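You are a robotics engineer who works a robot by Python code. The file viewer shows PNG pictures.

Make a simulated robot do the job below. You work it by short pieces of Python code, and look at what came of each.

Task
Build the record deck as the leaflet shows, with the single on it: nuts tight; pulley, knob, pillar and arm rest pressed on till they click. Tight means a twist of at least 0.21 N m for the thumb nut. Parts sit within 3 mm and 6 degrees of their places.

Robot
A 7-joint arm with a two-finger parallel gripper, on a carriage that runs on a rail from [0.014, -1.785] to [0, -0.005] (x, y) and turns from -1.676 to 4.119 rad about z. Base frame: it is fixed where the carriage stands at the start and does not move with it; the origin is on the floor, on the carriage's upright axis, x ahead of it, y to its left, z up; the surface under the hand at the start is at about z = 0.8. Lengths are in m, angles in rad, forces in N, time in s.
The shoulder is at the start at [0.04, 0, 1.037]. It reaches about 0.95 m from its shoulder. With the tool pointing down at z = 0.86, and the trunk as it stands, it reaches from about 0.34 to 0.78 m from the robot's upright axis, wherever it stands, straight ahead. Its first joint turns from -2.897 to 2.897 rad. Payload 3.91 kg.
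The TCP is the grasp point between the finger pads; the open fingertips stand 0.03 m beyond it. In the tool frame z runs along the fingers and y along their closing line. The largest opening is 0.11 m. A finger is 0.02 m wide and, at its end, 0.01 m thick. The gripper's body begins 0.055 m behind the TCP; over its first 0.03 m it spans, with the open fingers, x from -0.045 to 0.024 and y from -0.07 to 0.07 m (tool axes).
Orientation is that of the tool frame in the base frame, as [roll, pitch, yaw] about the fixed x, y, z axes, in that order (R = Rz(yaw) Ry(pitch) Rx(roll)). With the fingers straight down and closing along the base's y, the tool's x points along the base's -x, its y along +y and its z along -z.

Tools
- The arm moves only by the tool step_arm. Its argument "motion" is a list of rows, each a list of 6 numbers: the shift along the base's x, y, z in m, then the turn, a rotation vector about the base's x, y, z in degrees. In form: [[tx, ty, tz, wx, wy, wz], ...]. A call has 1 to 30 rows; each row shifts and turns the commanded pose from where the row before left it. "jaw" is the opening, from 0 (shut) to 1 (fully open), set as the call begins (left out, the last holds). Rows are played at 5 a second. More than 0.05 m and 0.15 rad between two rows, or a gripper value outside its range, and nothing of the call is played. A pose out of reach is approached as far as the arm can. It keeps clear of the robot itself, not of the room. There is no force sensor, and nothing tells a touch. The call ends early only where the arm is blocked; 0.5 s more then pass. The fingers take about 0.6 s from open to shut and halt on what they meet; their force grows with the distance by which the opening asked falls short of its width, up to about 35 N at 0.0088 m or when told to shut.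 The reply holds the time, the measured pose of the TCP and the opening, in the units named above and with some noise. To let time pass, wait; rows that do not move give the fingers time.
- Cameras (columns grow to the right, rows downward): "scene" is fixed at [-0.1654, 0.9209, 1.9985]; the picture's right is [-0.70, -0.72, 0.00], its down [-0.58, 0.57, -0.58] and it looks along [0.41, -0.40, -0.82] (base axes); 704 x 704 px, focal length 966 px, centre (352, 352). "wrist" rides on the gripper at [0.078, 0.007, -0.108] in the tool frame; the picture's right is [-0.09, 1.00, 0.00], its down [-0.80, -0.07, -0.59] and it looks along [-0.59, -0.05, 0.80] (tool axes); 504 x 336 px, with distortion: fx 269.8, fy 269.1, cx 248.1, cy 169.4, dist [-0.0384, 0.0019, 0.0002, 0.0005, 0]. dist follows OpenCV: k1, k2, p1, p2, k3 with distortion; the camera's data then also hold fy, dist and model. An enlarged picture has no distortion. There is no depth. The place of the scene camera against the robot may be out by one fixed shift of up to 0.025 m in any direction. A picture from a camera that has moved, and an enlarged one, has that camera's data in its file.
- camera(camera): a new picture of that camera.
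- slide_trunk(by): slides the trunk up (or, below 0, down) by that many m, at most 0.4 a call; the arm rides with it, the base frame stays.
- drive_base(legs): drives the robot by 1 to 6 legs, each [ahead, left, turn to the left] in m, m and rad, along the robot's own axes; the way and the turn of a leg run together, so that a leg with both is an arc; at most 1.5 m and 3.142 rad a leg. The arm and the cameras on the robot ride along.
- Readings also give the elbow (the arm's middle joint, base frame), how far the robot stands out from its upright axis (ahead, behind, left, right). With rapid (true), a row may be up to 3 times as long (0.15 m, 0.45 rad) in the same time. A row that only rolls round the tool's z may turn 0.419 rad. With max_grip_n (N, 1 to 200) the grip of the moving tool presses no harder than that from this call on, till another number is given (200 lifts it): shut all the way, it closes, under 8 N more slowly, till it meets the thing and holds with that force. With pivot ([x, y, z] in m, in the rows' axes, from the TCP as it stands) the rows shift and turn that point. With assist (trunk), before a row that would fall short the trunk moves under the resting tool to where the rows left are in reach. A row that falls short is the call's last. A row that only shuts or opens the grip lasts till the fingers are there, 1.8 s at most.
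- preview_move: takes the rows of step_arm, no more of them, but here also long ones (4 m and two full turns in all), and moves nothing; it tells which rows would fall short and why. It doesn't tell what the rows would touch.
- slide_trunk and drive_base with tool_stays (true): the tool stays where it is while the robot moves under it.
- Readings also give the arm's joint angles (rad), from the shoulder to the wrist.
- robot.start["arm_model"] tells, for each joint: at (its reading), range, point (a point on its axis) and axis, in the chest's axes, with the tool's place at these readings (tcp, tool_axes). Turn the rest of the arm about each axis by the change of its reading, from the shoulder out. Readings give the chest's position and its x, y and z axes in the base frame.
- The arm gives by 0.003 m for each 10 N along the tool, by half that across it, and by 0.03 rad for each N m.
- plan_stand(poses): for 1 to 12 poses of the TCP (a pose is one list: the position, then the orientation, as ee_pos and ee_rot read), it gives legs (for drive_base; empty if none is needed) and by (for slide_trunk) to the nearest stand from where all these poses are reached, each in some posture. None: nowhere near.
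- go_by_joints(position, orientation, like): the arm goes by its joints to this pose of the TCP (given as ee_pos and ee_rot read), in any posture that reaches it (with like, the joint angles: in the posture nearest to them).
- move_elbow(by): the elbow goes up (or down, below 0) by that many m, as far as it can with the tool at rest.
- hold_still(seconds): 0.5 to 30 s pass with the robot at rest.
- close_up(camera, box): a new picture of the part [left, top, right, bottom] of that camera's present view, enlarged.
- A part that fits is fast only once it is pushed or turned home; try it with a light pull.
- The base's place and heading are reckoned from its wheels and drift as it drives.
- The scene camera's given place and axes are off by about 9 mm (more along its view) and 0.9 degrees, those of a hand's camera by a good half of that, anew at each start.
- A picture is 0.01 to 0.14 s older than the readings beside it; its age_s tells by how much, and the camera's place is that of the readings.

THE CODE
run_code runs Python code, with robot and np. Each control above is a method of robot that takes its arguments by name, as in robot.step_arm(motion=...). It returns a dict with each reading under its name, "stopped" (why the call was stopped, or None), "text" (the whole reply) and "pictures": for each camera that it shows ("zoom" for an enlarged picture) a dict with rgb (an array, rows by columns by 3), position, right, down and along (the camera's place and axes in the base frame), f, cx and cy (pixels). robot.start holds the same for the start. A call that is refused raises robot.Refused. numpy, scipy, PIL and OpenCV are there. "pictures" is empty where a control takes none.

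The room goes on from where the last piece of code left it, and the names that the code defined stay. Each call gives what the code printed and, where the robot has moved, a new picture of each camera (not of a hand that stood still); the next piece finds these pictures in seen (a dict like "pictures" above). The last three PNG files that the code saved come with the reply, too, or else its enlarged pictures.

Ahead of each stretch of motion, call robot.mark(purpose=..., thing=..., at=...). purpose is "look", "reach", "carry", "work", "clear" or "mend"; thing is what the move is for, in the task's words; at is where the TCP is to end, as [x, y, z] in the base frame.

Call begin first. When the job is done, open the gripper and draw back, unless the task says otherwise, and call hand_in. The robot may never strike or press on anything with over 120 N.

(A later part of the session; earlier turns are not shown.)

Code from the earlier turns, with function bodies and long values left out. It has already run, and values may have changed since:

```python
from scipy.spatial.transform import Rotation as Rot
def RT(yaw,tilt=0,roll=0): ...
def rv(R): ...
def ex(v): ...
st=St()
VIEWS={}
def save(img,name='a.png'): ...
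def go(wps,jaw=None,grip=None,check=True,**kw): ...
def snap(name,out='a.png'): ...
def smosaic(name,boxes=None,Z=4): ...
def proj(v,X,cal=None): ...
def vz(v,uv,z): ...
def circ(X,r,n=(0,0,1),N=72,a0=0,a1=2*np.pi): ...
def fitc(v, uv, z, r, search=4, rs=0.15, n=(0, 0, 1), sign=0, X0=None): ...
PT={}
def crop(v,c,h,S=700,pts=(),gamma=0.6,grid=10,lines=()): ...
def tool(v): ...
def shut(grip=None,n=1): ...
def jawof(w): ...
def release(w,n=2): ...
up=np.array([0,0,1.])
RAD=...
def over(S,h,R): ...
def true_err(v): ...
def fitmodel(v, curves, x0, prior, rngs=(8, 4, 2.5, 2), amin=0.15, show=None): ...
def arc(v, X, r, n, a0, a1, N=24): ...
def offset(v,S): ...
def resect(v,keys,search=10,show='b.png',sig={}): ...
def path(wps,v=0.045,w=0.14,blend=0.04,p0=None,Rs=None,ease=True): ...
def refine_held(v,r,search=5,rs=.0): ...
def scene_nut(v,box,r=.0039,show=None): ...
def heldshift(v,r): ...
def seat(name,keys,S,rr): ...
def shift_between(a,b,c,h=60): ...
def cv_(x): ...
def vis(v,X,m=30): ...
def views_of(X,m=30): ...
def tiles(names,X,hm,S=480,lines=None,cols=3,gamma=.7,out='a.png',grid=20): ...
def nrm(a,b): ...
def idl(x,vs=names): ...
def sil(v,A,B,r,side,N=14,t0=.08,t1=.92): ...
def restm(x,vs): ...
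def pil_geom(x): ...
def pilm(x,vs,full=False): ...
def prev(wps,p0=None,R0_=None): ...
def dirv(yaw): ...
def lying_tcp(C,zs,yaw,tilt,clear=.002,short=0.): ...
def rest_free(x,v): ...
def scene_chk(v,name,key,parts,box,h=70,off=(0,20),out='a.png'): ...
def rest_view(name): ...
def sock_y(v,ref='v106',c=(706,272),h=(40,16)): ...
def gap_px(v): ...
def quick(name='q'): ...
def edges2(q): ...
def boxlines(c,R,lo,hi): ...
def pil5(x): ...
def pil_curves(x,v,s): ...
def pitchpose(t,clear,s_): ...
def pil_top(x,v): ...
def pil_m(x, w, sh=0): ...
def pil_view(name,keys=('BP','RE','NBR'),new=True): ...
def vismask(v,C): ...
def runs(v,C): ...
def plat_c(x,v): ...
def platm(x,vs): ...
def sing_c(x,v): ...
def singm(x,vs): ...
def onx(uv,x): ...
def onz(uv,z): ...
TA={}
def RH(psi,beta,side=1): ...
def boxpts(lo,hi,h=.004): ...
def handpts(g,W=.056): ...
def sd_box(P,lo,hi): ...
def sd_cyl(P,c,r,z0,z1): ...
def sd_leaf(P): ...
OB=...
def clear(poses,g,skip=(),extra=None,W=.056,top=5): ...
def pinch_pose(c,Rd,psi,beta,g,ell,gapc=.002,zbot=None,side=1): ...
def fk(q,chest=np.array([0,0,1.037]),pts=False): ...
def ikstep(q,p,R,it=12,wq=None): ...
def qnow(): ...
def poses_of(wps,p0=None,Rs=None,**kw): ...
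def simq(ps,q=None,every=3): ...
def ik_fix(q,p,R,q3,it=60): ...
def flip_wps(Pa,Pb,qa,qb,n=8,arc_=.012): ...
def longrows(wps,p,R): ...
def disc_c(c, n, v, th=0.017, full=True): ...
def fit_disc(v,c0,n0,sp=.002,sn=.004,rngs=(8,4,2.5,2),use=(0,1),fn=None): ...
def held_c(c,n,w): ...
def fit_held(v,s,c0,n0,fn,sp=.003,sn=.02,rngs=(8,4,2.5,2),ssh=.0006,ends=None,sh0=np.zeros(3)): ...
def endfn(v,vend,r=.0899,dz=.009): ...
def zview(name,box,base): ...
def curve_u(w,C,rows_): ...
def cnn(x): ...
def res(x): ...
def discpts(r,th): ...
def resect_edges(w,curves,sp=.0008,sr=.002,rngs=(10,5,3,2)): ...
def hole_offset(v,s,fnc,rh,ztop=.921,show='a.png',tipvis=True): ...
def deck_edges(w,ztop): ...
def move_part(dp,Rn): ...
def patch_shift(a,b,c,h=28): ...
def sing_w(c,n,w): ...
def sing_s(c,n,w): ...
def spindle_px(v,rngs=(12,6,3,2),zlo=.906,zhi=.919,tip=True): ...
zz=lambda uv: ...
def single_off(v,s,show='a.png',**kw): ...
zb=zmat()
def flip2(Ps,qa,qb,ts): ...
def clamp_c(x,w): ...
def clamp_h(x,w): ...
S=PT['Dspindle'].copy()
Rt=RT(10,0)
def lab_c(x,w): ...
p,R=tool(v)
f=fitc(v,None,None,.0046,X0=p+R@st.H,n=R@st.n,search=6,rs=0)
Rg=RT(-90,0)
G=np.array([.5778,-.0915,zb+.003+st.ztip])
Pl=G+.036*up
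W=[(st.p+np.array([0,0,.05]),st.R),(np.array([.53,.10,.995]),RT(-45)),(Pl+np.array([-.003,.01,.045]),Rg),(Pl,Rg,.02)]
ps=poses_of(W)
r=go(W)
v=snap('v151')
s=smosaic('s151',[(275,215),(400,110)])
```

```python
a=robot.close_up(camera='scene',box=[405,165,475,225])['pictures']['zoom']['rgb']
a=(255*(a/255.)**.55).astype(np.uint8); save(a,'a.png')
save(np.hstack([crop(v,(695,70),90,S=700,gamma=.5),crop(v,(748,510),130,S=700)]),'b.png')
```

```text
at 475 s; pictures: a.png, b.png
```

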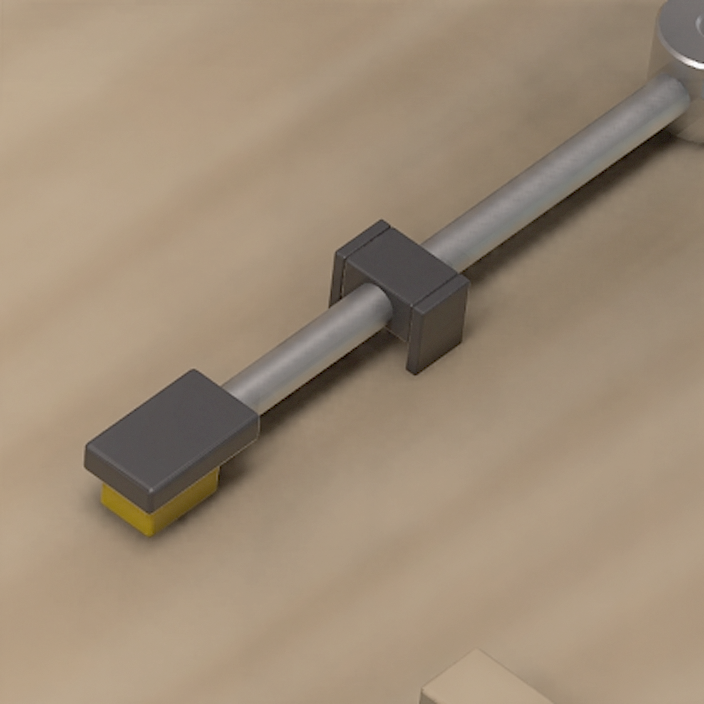

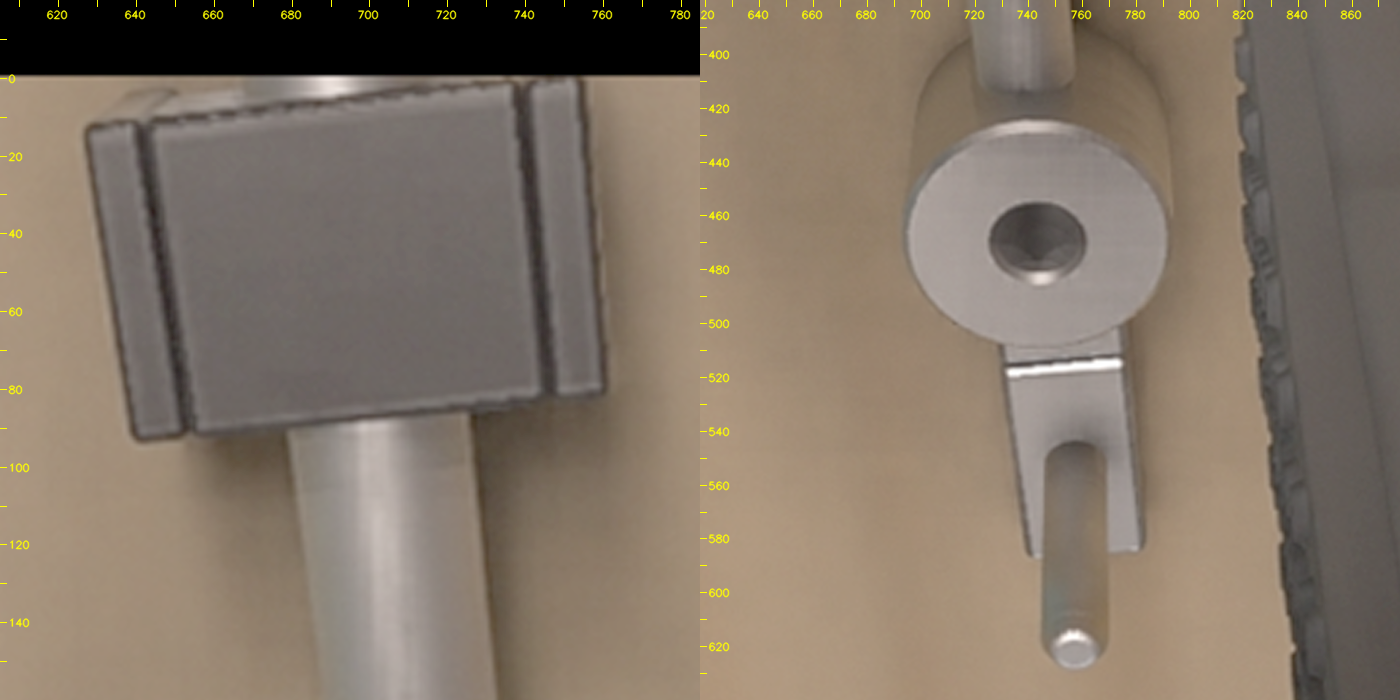

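```python
for nm,uv,z in [('hub',(744,469),zb+.018),('tip',(757.5,621),zb+.0305),('s1',(627,12),zb+.0145),('s2',(639,93),zb+.0145),('s3',(761,81),zb+.0145),('s4',(755,0),zb+.0145),('g1',(653,91),zb+.0145),('g2',(746,82),zb+.0145)]:
    print(nm,np.round(vz(v,uv,z),4))
def seg(A,B,N=12,t0=.1,t1=.9): return np.asarray(A)+np.outer(np.linspace(t0,t1,N),np.asarray(B)-np.asarray(A))
TD=dict(hh=.018,rh=.0108,ro=.004,rt=.0038,zt=.0095,sd=.080,sl=.006,sw=.0105,sg=.008,sh=.0145,td=.0335,tr=.003,th=.0305,tb=.006)
def ta_curves(O,Rm,D,w,which='all'):
    T=lambda a,b,c:O+Rm@np.array([a,b,c]); n=Rm[:,2]
    C={}
    C['hole']=circ(T(0,0,D['hh']),D['ro'],n); C['hub']=arc(w,T(0,0,D['hh']),D['rh'],n,60,300,30)
    for sd_ in(1,-1):
        C[f'tube{sd_}']=sil(w,T(.013,0,D['zt']),T(D['sd']-.008,0,D['zt']),D['rt'],sd_,N=24)
        C[f'side{sd_}']=seg(T(D['sd']-D['sl'],sd_*D['sw'],D['sh']),T(D['sd']+D['sl'],sd_*D['sw'],D['sh']))
        C[f'pin{sd_}']=sil(w,T(-D['td'],0,.012),T(-D['td'],0,D['th']-.002),D['tr'],sd_)
    C['back']=seg(T(D['sd']-D['sl'],-D['sw'],D['sh']),T(D['sd']-D['sl'],D['sw'],D['sh']),16)
    C['front']=seg(T(D['sd']+D['sl'],-D['sw'],D['sh']),T(D['sd']+D['sl'],D['sw'],D['sh']),16)
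    return C
def Rz(a): return Rot.from_euler('z',a).as_matrix()
ks=['rh','ro','rt','sd','sl','sw','tr']
def cur(x):
    D=dict(TD); D.update(dict(zip(ks,x[3:]))); C=ta_curves(np.array([x[0],x[1],zb]),Rz(np.pi/2+x[2]),D,v); C['front']=C['front'][:11]; return list(C.values())
h=vz(v,(744,469),zb+.018)
x0=np.r_[h[0],h[1],0,[TD[k] for k in ks]]
x=fitmodel(v,cur,x0,lambda x:(x-x0)/np.r_[.001,.001,.02,[.001]*len(ks)],rngs=(6,4,2.5,2)); print(np.round(x,4),ks)
ls=[proj(v,c) for c in cur(x)]
save(np.hstack([crop(v,(700,130),140,S=700,gamma=.5,lines=ls),crop(v,(748,510),130,S=700,lines=ls)]),'b.png')
```

```text
hub [ 0.5797 -0.1174  0.8313]
tip [ 0.5796 -0.1513  0.8438]
s1 [ 0.5695 -0.0307  0.8278]
s2 [ 0.5694 -0.0425  0.8278]
s3 [ 0.59   -0.0425  0.8278]
s4 [ 0.59   -0.031   0.8278]
g1 [ 0.5718 -0.0424  0.8278]
g2 [ 0.5874 -0.0425  0.8278]
code123:3: RuntimeWarning: invalid value encountered in sqrt
  c=r/D; u=c*a+side*np.sqrt(1-c*c)*b
edge med px 0.23 inl 0.86 sd [0.01 0.02 0.35 0.03 0.02 0.02 0.04 0.03 0.04 0.02]
[ 0.5795 -0.1177 -0.0012  0.0105  0.004   0.004   0.0811  0.006   0.0104  0.003 ] ['rh', 'ro', 'rt', 'sd', 'sl', 'sw', 'tr']
at 475 s; pictures: b.png
```

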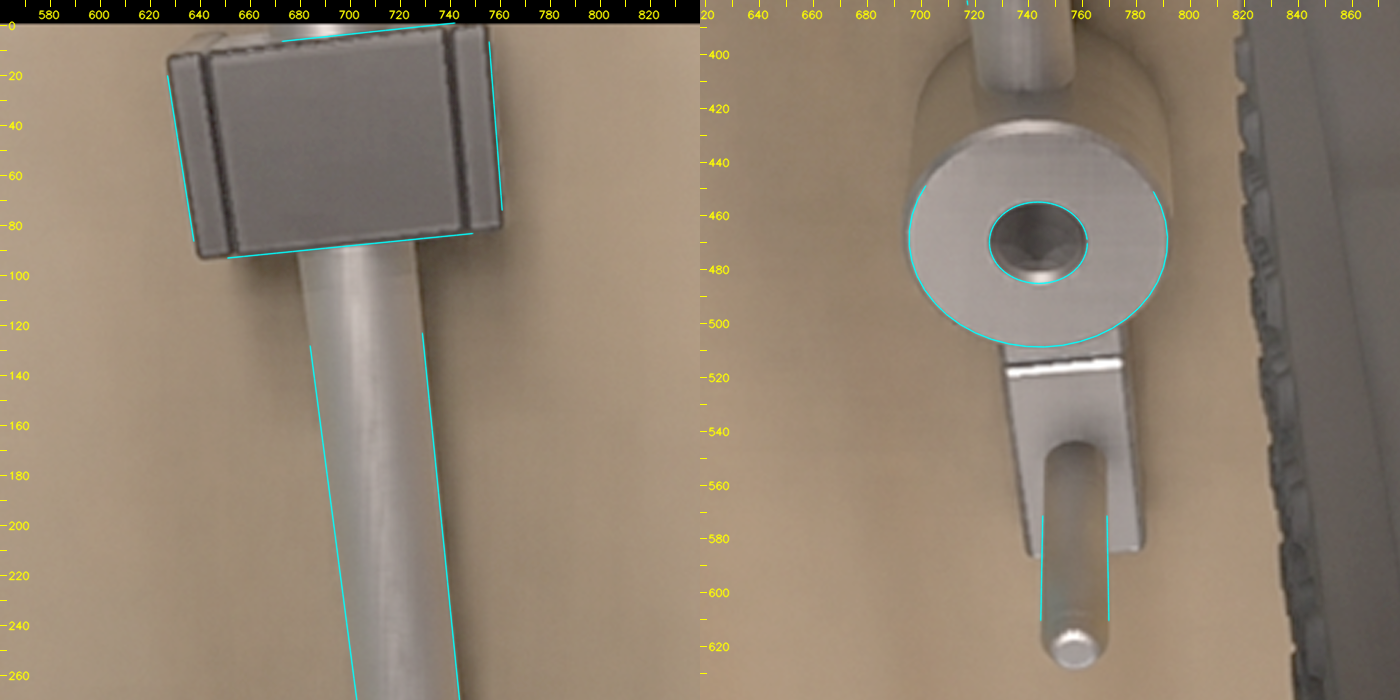

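```python
TD.update(rh=.0105,ro=.004,rt=.004,sl=.006,sw=.0104)
xta=x.copy(); p,R=tool(v); print(p,(p-st.p)*1e3,np.degrees(rv(R@st.R.T)))
Gv=np.array([x[0],x[1]+.0005+.0245,zb+.0032+st.ztip]); d=Gv-(p+R@np.array([0,-.0004,.02])-np.array([0,0,-.02])); print('shift',d*1e3)
r=go([(st.p+d,Rg)],v=.014,jaw=jawof(.028))
v=snap('v152')
p,R=tool(v); print(p)
```

```text
[ 0.5769 -0.0928  0.8809] [-0.8701 -1.2596  0.8927] [-0.0927 -0.0604 -0.3992]
shift [  2.9844   0.0768 -36.6923]
t 476.9 cmd [ 0.5808 -0.0914  0.8433] cam-cmd [-2.5 -0.7  0.2] ee-cmd [-2.3  1.1  0.2] rot [-3.4  3.7 -8.2] gap 0.0284 q [-0.517, 1.044, -1.037, 1.7, 1.03, 1.045, 0.691] chest 1.0366
[ 0.5783 -0.0921  0.8435]
at 477 s; pictures: scene, wrist, a.png
```

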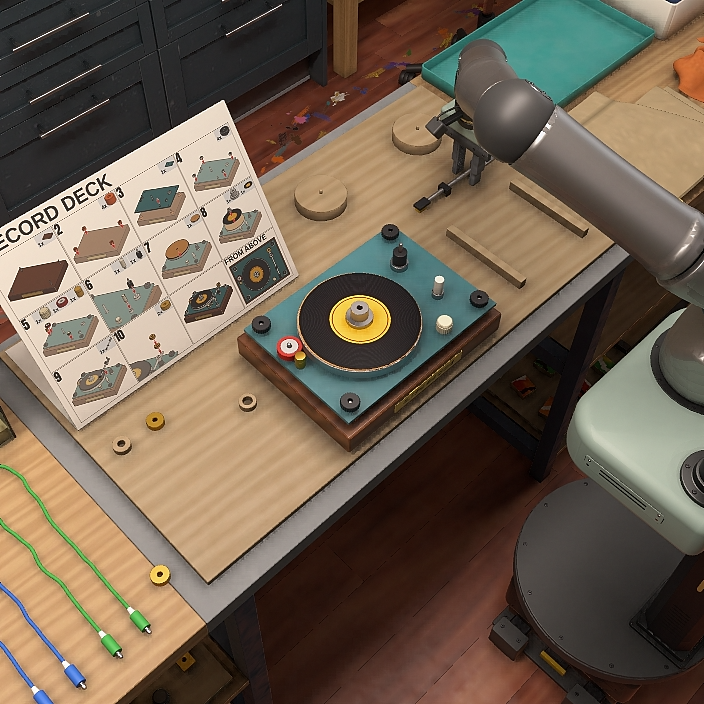

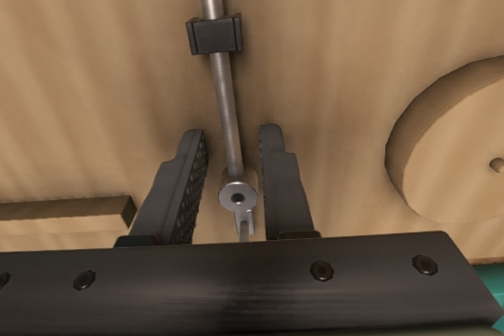

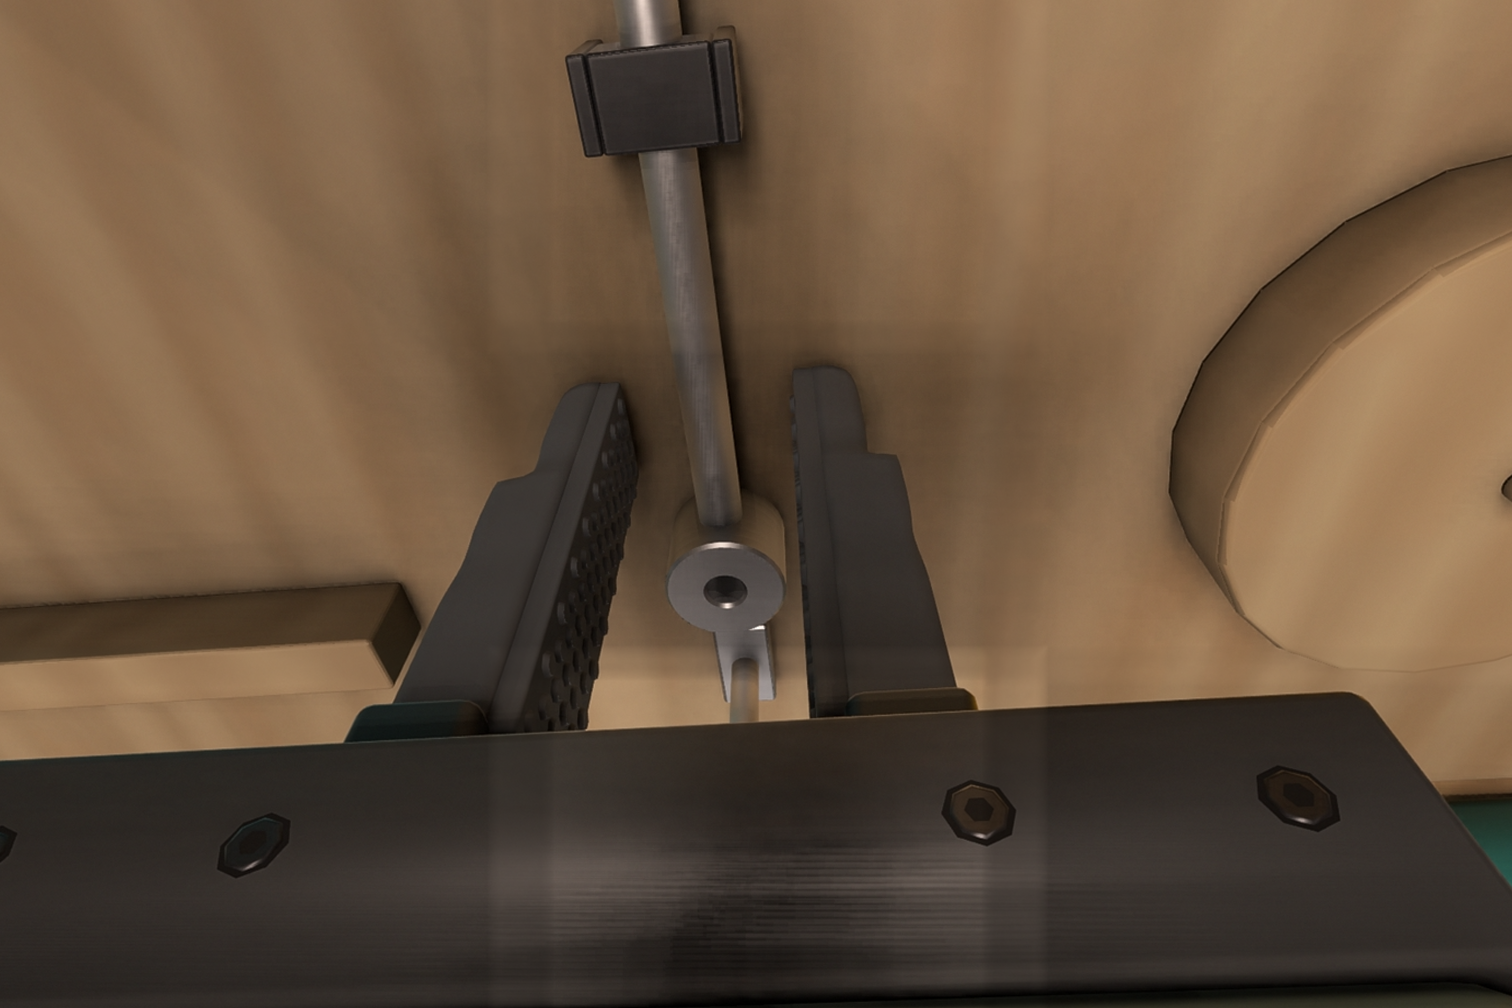

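```python
import warnings; warnings.filterwarnings('ignore')
ks=['rh','ro','rt','sl','sw','hh','sh']
def cur(x,w):
    D=dict(TD); D.update(dict(zip(ks,x[4:]))); O=np.array([x[0],x[1],zb+x[3]]); Rm=Rz(np.pi/2+x[2]); C=ta_curves(O,Rm,D,w)
    C.pop('pin1'); C.pop('pin-1')
    C['b1']=arc(w,O,D['rh']+.0005,up,35,70,10); C['b2']=arc(w,O,D['rh']+.0005,up,-70,-35,10)
    return list(C.values())
TD['hh']=.019; TD['sh']=.015
h=vz(v,(725,591),zb+.019)
x0=np.r_[h[0],h[1],0,0,[TD[k] for k in ks]]
x=fitmodel(v,lambda x:cur(x,v),x0,lambda x:(x-x0)/np.r_[.002,.002,.02,.0008,.0005,.0005,.0005,.0005,.0005,.0015,.001],rngs=(6,4,2.5,2)); print(np.round(x,4),ks)
ls=[proj(v,c) for c in cur(x,v)]
save(np.hstack([crop(v,(660,110),110,S=700,gamma=.5,lines=ls),crop(v,(728,580),110,S=700,lines=ls,gamma=.5)]),'b.png')
p,R=tool(v); print('hub base in tool',R.T@(np.array([x[0],x[1],zb+x[3]])-p))
```

```text
edge med px 0.23 inl 0.91 sd [0.02 0.06 0.54 0.19 0.02 0.01 0.02 0.03 0.04 0.14 0.24]
[ 0.5781 -0.1168 -0.0038  0.0021  0.0103  0.0039  0.0039  0.0059  0.0102  0.0177  0.0147] ['rh', 'ro', 'rt', 'sl', 'sw', 'hh', 'sh']
hub base in tool [-0.0246  0.0001  0.0282]
at 477 s; pictures: b.png
```

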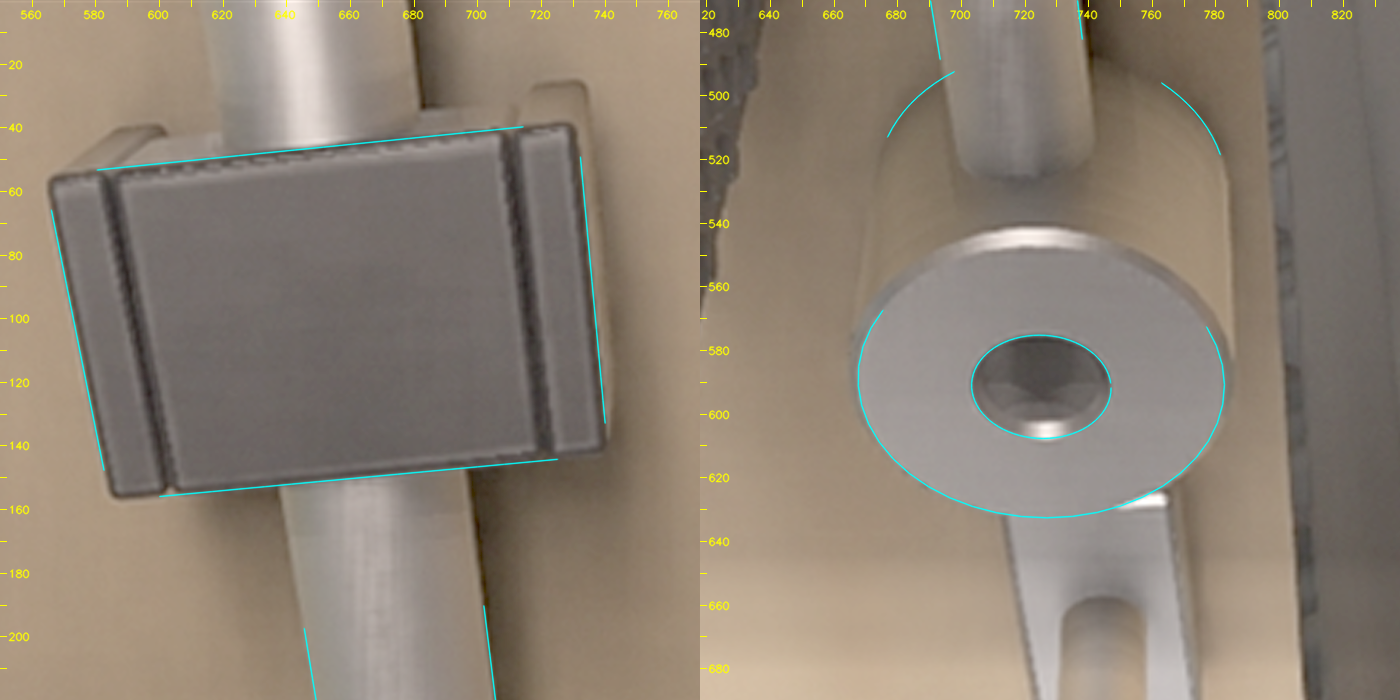

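```python
xA=x.copy()
cand=[]
for k,w in VIEWS.items():
    if w.get('cam')=='scene' and w['rgb'].shape[0]>2000:
        ok=[w['rgb'][int(u[1]),int(u[0])].sum()>0 for u in (proj(w,TA['hub']),proj(w,TA['sA']),proj(w,TA['hA']))]
        if all(ok): cand.append(k)
print(cand)
s0=VIEWS[cand[0]]
save(np.hstack([crop(VIEWS[c],proj(s0,np.array([.5777,-.075,.825])),170,S=700,gamma=.5) for c in (cand[0],cand[-1])]),'a.png')
```

```text
['s0', 's1', 's90', 's110', 's136', 's140', 's151']
at 477 s; pictures: a.png
```

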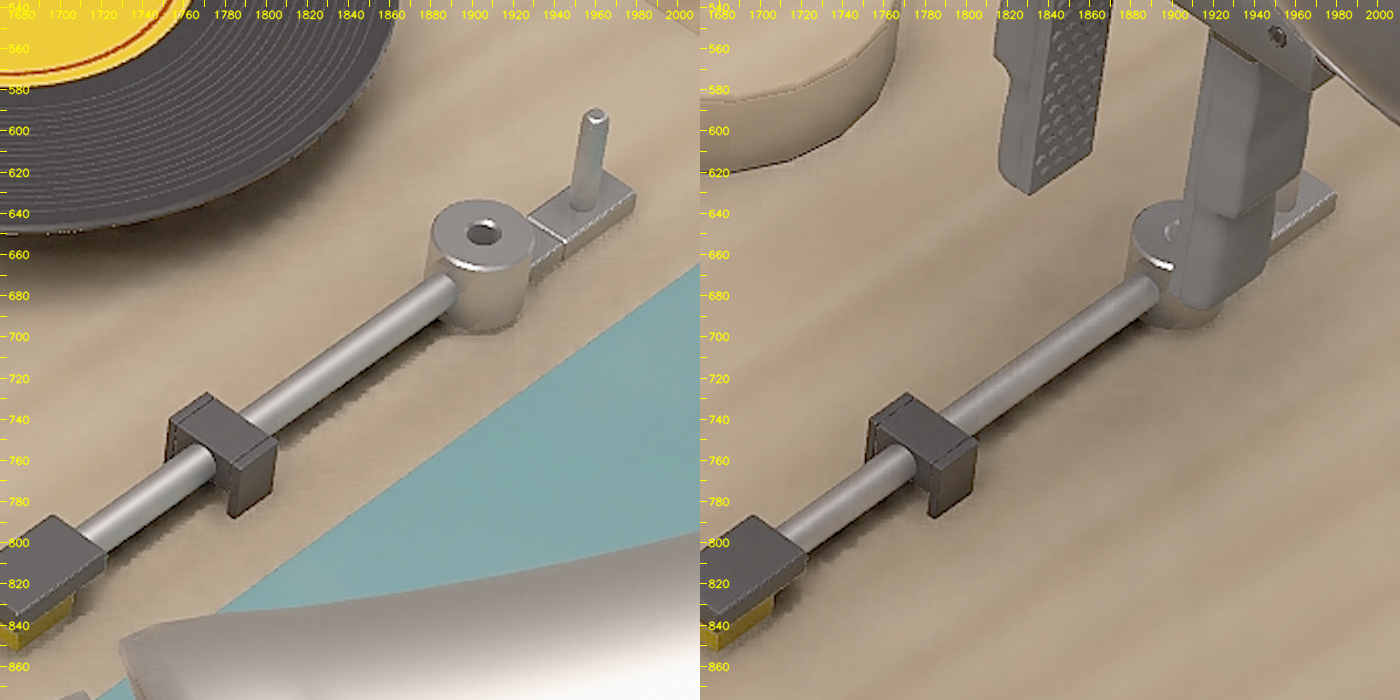

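```python
ks2=['rh','ro','rt','sl','sw','hh','sh','sd','zt','td','tr']
def cur2(x,w):
    D=dict(TD); D.update(dict(zip(ks2,x[3:]))); O=np.array([x[0],x[1],zb]); Rm=Rz(np.pi/2+x[2]); C=ta_curves(O,Rm,D,w); T=lambda a,b,c:O+Rm@np.array([a,b,c])
    C['hub']=arc(w,T(0,0,D['hh']),D['rh'],up,150,270,20)
    C['hs1']=sil(w,T(0,0,.003),T(0,0,D['hh']),D['rh']+.0005,1); C['hs2']=sil(w,T(0,0,.009),T(0,0,D['hh']),D['rh']+.0005,-1)
    C['b']=arc(w,O,D['rh']+.0005,up,-5,65,14)
    C['ch']=seg(T(D['sd']-D['sl'],D['sw'],0),T(D['sd']+D['sl'],D['sw'],0)); C['cv']=seg(T(D['sd']-D['sl'],D['sw'],0),T(D['sd']-D['sl'],D['sw'],D['sh']))
    C['cv2']=seg(T(D['sd']+D['sl'],-D['sw'],0),T(D['sd']+D['sl'],-D['sw'],D['sh']))
    C.pop('side1'); C.pop('front')
    return list(C.values())
TD.update(hh=.018,sh=.015,td=.034)
for nm in ('s0','s110'):
    w=VIEWS[nm]; h=vz(w,(1906,649.5),zb+.018)
    x0=np.r_[h[0],h[1],0,[TD[k] for k in ks2]]
    x=fitmodel(w,lambda x:cur2(x,w),x0,lambda x:(x-x0)/np.r_[.002,.002,.005,[.0005]*5,.001,.001,.002,.001,.001,.0005],rngs=(3,2.5,2,1.5),amin=.1); print(np.round(x[:3],4),dict(zip(ks2,np.round(x[3:]*1e3,2))))
ls=[proj(w,c) for c in cur2(x,w)]
save(np.hstack([crop(w,(1778,757),50,S=700,gamma=.5,lines=ls),crop(w,(1925,645),65,S=700,lines=ls,gamma=.6)]),'b.png')
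```

```text
edge med px 0.03 inl 0.96 sd [0.09 0.15 1.42 0.09 0.04 0.03 0.08 0.06 0.16 0.18 0.2  0.12 0.14 0.04]
[ 0.5777 -0.1156 -0.003 ] {'rh': np.float64(10.65), 'ro': np.float64(3.37), 'rt': np.float64(3.95), 'sl': np.float64(5.82), 'sw': np.float64(10.22), 'hh': np.float64(18.41), 'sh': np.float64(14.79), 'sd': np.float64(79.94), 'zt': np.float64(10.03), 'td': np.float64(33.78), 'tr': np.float64(2.99)}
edge med px 0.02 inl 0.94 sd [0.08 0.12 1.36 0.06 0.04 0.03 0.08 0.06 0.13 0.19 0.18 0.12 0.13 0.04]
[ 0.5777 -0.1158 -0.0024] {'rh': np.float64(10.64), 'ro': np.float64(3.38), 'rt': np.float64(3.97), 'sl': np.float64(5.81), 'sw': np.float64(10.22), 'hh': np.float64(18.27), 'sh': np.float64(14.76), 'sd': np.float64(80.04), 'zt': np.float64(9.96), 'td': np.float64(33.76), 'tr': np.float64(2.98)}
at 477 s; pictures: b.png
```

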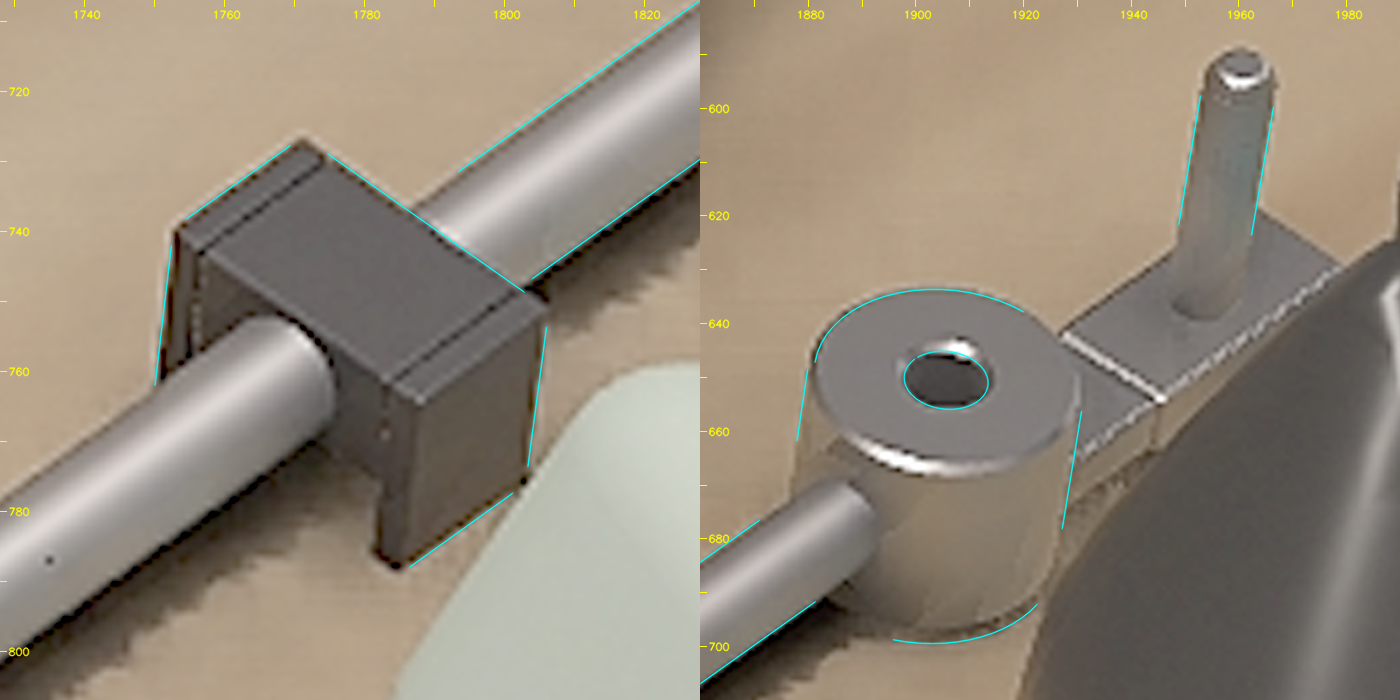

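```python
TD.update(rh=.0103,ro=.0039,rt=.00395,sl=.0059,sw=.0102,hh=.018,sh=.0148,zt=.010,sd=.080,td=.034)
r=shut(30)
v=snap('v153')
```

```text
t 478.1 cmd [ 0.5808 -0.0914  0.8433] cam-cmd [-1.6 -0.4 -1.1] ee-cmd [-2.7  1.  -0.5] rot [-1.7  1.7 -7.1] gap 0.0068 q [-0.515, 1.044, -1.037, 1.698, 1.03, 1.045, 0.691] chest 1.0366
at 478 s; pictures: scene, wrist, a.png
```

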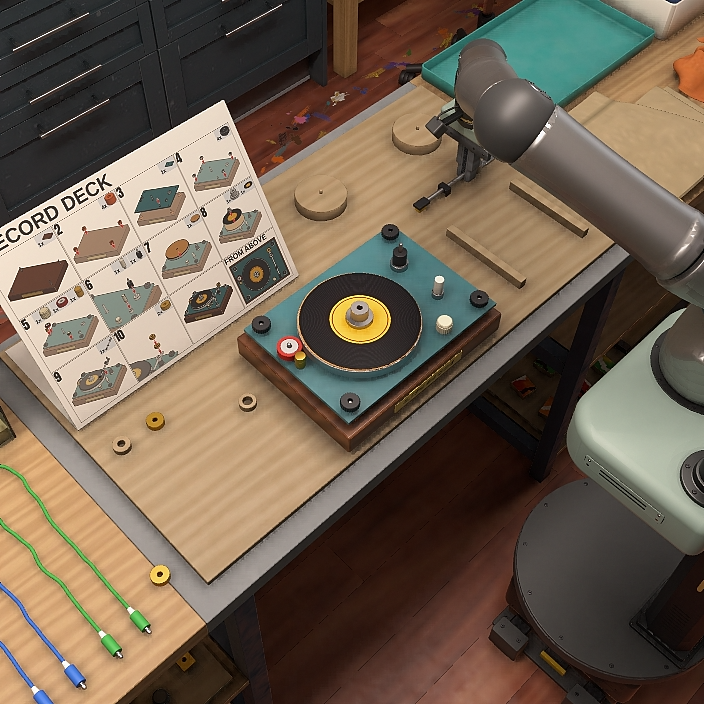

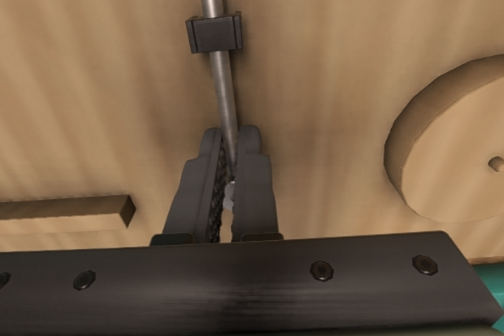

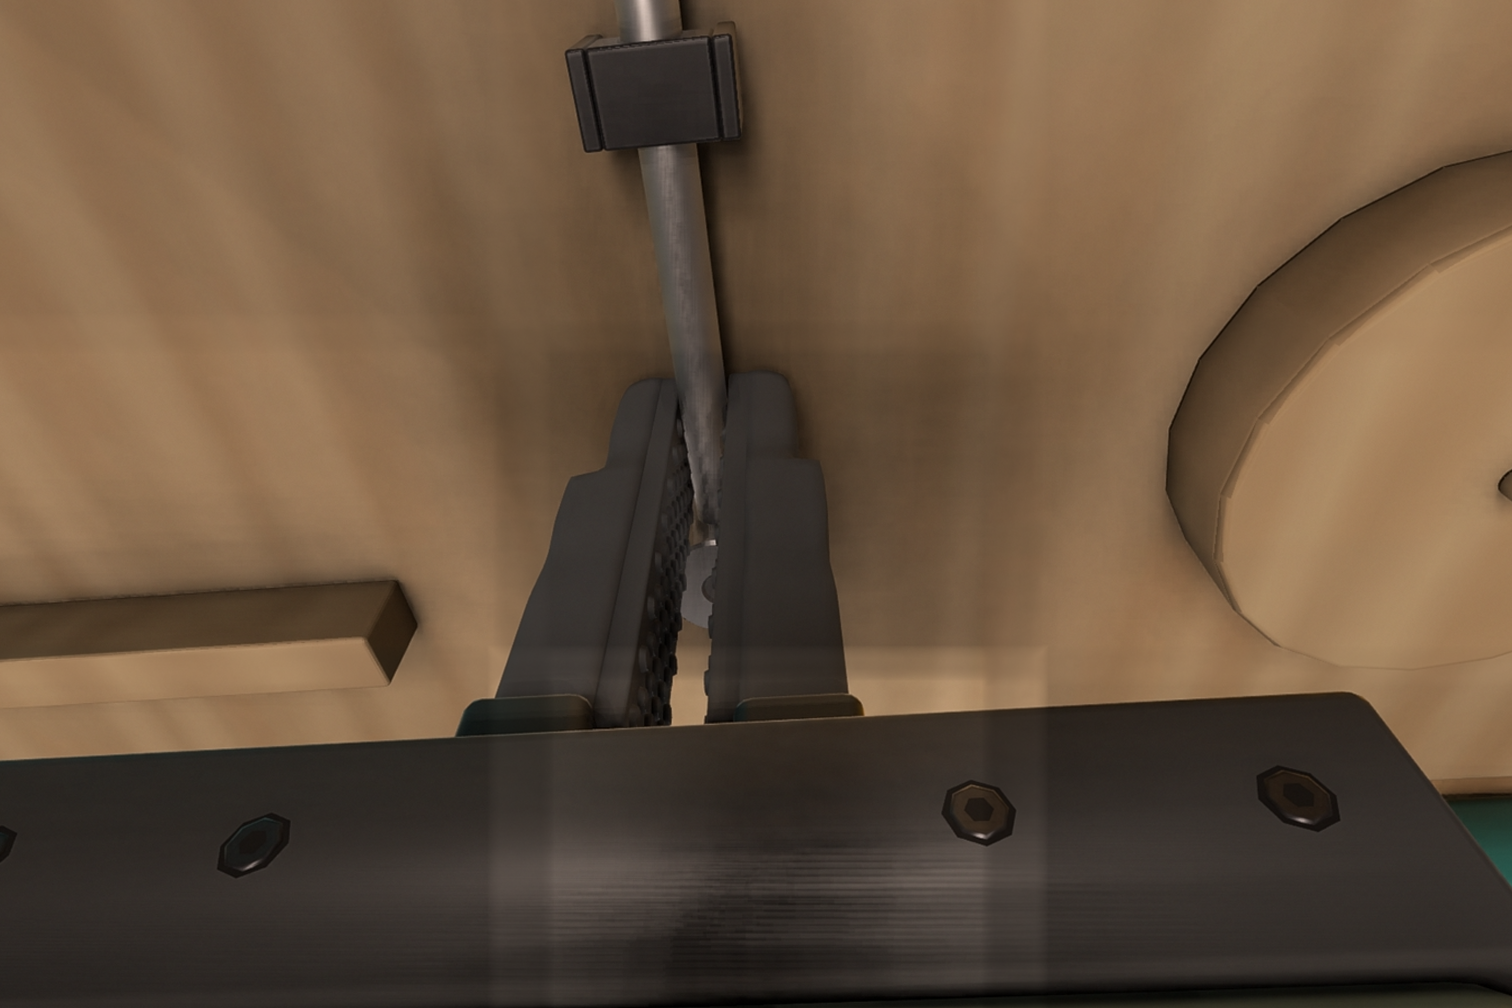

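```python
def ta_held_curves(O,Rm,w):
    D=TD; T=lambda a,b,c:O+Rm@np.array([a,b,c]); n=Rm[:,2]; C=ta_curves(O,Rm,D,w)
    out=[C['side1'],C['side-1'],C['back'],C['front']]
    for sd_ in(1,-1):
        out.append(sil(w,T(.038,0,D['zt']),T(.072,0,D['zt']),D['rt'],sd_,N=24)); out.append(sil(w,T(.0875,0,D['zt']),T(.091,0,D['zt']),D['rt'],sd_,N=5))
    a=np.radians(np.linspace(0,360,120,endpoint=False)); 
    for r_,lo,hi in ((D['rh'],(688,605),(706,635)),(D['ro'],(698,575),(710,602))):
        ang=np.radians(np.linspace(-180,180,181)); Pn=np.array([T(r_*np.cos(t-np.pi/2),r_*np.sin(t-np.pi/2),D['hh']) for t in ang])
        out.append((Pn,lo,hi))
    return out
def ta_fit(w,O0,R0_,sp=(.001,.0006,.001),sr=(.003,.003,.01),show='b.png',rngs=(5,3,2.5,2)):
    p,R=tool(w)
    def wp(x): return p+R@x[:3], R@R0_@ex(x[3:])
    x0=np.r_[O0,0,0,0]; c0=ta_held_curves(*wp(x0),w); ms={}
    for i,c in enumerate(c0):
        if isinstance(c,tuple):
            u=proj(w,c[0]); ms[i]=np.where((u>c[1]).all(1)&(u<c[2]).all(1))[0]
    def cur(x):
        cs=ta_held_curves(*wp(x),w); return [c[0][ms[i]] if isinstance(c,tuple) else c for i,c in enumerate(cs) if not(i in ms and len(ms[i])<4)]
    x=fitmodel(w,cur,x0,lambda x:(x-x0)/np.r_[sp,sr],rngs=rngs,amin=.1)
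    print('dO mm',np.round((x[:3]-O0)*1e3,2),'rot deg',np.round(np.degrees(x[3:]),2))
    if show:
        ls=[proj(w,c) for c in cur(x)]; save(np.hstack([crop(w,(660,110),110,S=700,gamma=.5,lines=ls),crop(w,(705,580),70,S=700,lines=ls,gamma=.5)]),show)
    return x[:3],R0_@ex(x[3:])
w=VIEWS['v152']; p,R=tool(w); O0=R.T@(np.array([xA[0],xA[1],zb+xA[3]])-p); Rm0=R.T@Rz(np.pi/2+xA[2]); print(O0,Rm0)
Oh,Rh=ta_fit(v,O0,Rm0,sp=(.001,.001,.0007)); print(Oh,Rh)
```

```text
[-0.0246  0.0001  0.0282] [[ 1.     -0.0044 -0.0034]
 [-0.0044 -1.     -0.0036]
 [-0.0034  0.0037 -1.    ]]
edge med px 0.23 inl 0.94 sd [0.05 0.06 0.05 3.36 1.42 0.37]
dO mm [ 0.47 -0.2   0.52] rot deg [-0.45  0.05 -0.22]
[-0.0241 -0.0001  0.0287] [[ 1.     -0.0005 -0.0025]
 [-0.0005 -0.9999 -0.0116]
 [-0.0025  0.0116 -0.9999]]
at 478 s; pictures: b.png
```

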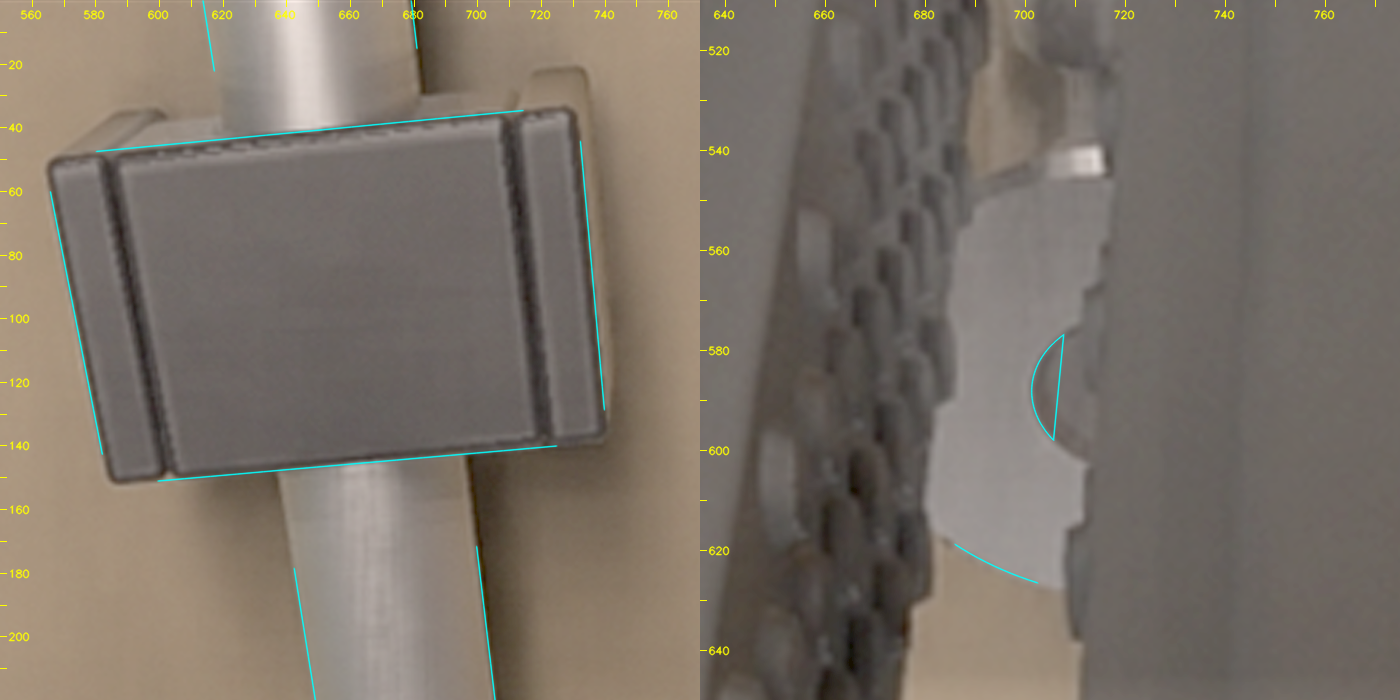

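```python
Oh,Rh=ta_fit(v,O0,Rm0,sp=(.001,.001,.0007),sr=(.0005,.001,.01),show=None); print(Oh,Rh)
st.HB=Oh.copy(); st.n=Rh[:,2].copy(); st.H=Oh+.018*st.n
s=VIEWS['s151']
for k,X,r_ in [('PI',PT['PI'],RAD['PI']),('RE',PT['RE'],RAD['RE']),('KN',PT['KN'],RAD['KN']),('PU',PT['PU'],RAD['PU']),('NBR',PT['NBR'],RAD['NBR']),('CL',np.array([.4302,.3138,.9308]),.0126)]:
    try:
        f=fitc(s,None,None,r_,X0=X,search=5,rs=.03); print(k,np.round(f['uv']-proj(s,X),2),round(f['r']*1e3,2))
    except Exception as ex_: print(k,'fail')
TApts=np.vstack([boxpts((-.011,-.011,0),(.011,.011,.018),.004),boxpts((-.047,-.005,0),(-.011,.005,.007),.004),boxpts((-.037,-.003,0),(-.031,.003,.031),.004),boxpts((.011,-.004,.006),(.124,.004,.014),.004),boxpts((.074,-.0105,0),(.086,.0105,.015),.004),boxpts((.123,-.008,0),(.150,.008,.015),.004)])
part=TApts@Rh.T+Oh
SP=np.array([PT['PI'][0],PT['PI'][1],.932]); Rt=RT(0.1,0)
Pt=over(SP,.004,Rt); print(Pt)
W=[(st.p+np.array([0,0,.075]),st.R),(np.array([.535,.01,.995]),RT(-60)),(Pt+np.array([.003,-.012,.028]),Rt),(Pt,Rt,.012)]
ps=poses_of(W,v=.04,w=.12); print(len(ps))
print(clear(ps,.007,skip=('arm_tube','arm_head','arm_sad','arm_hub','arm_tail'),extra=part,top=10)); simq(ps)
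print(clear(ps[3:-3],.007,skip=('arm_tube','arm_head','arm_sad','arm_hub','arm_tail'),extra=part,top=10))
```

```text
edge med px 0.19 inl 0.94 sd [0.04 0.02 0.05 0.61 1.27 0.32]
dO mm [ 0.47 -0.33  0.57] rot deg [-0.01  0.04 -0.25]
[-0.0241 -0.0002  0.0287] [[ 1.     -0.     -0.0027]
 [-0.0001 -1.     -0.0038]
 [-0.0027  0.0038 -1.    ]]
PI [0.15 0.75] 10.69
RE [0.52 0.43] 6.87
KN [0.16 1.1 ] 9.78
PU [ 0.21 -1.12] 7.62
NBR [0.95 1.97] 13.47
CL [-0.93 -0.65] 12.3
[0.4514 0.1855 0.9647]
19
part/pillarpin 3.5@18, f-/pillarpin 12.3@18, f+/pillarpin 12.4@18, part/rest 17.2@18, part/pillar 21.4@18, f-/pillar 22.5@18, f+/pillar 22.5@18, part/board 22.8@0, f+/board 23.9@0, f-/board 23.9@0
0 [ 0.581 -0.091  0.865] [-0.52  1.02 -1.06  1.68  1.    1.08  0.7 ] dq 0.04 err 0.0 elbow [0.34 0.14 1.22]
3 [ 0.56  -0.046  0.952] [-0.69  0.84 -1.16  1.74  0.84  1.16  0.61] dq 0.07 err 0.0 elbow [0.29 0.16 1.28]
6 [0.53  0.019 0.991] [-0.89  0.7  -1.19  1.81  0.71  1.14  0.43] dq 0.06 err 0.0 elbow [0.23 0.18 1.32]
9 [0.503 0.075 0.994] [-1.03  0.6  -1.16  1.89  0.63  1.08  0.25] dq 0.06 err 0.0 elbow [0.19 0.18 1.34]
12 [0.476 0.13  0.993] [-1.16  0.53 -1.11  1.93  0.55  1.03  0.08] dq 0.06 err 0.0 elbow [0.15 0.18 1.36]
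15 [0.454 0.177 0.983] [-1.23  0.5  -1.04  1.96  0.52  0.98 -0.05] dq 0.02 err 0.0 elbow [0.14 0.18 1.36]
18 [0.451 0.186 0.965] [-1.23  0.53 -1.01  1.98  0.55  0.94 -0.06] dq 0.00 err 0.0 elbow [0.14 0.19 1.36]
part/pillarpin 22.1@12, f+/pillarpin 24.6@12, f-/pillarpin 26.8@12, part/rest 35.8@12, part/pillar 40.0@12, f+/pillar 41.0@12, f-/pillar 41.1@12, f+/rest 53.7@12, f-/rest 54.8@12, part/NBR 58.1@12
at 478 s; pictures: none, as the robot has not moved
```

```python
robot.mark(purpose='carry',thing='tonearm',at=[float(a) for a in over(SP,-.018,Rt)])
r=go(W,v=.04,w=.12)
v=snap('v154')
s=smosaic('s154',[(340,190),(275,215)])
save(crop(s,proj(s,np.array([.435,.1855,.925])),190,S=1100,gamma=.55),'b.png')
```

```text
t 482.4 cmd [0.4514 0.1855 0.9647] cam-cmd [-1.3  0.4 -0. ] ee-cmd [-3.2  1.3  0.2] rot [ 3.2 -5.4 -8.8] gap 0.0068 q [-1.243, 0.525, -1.021, 1.986, 0.56, 0.935, -0.058] chest 1.0383
at 482 s; pictures: scene, wrist, a.png, b.png
```

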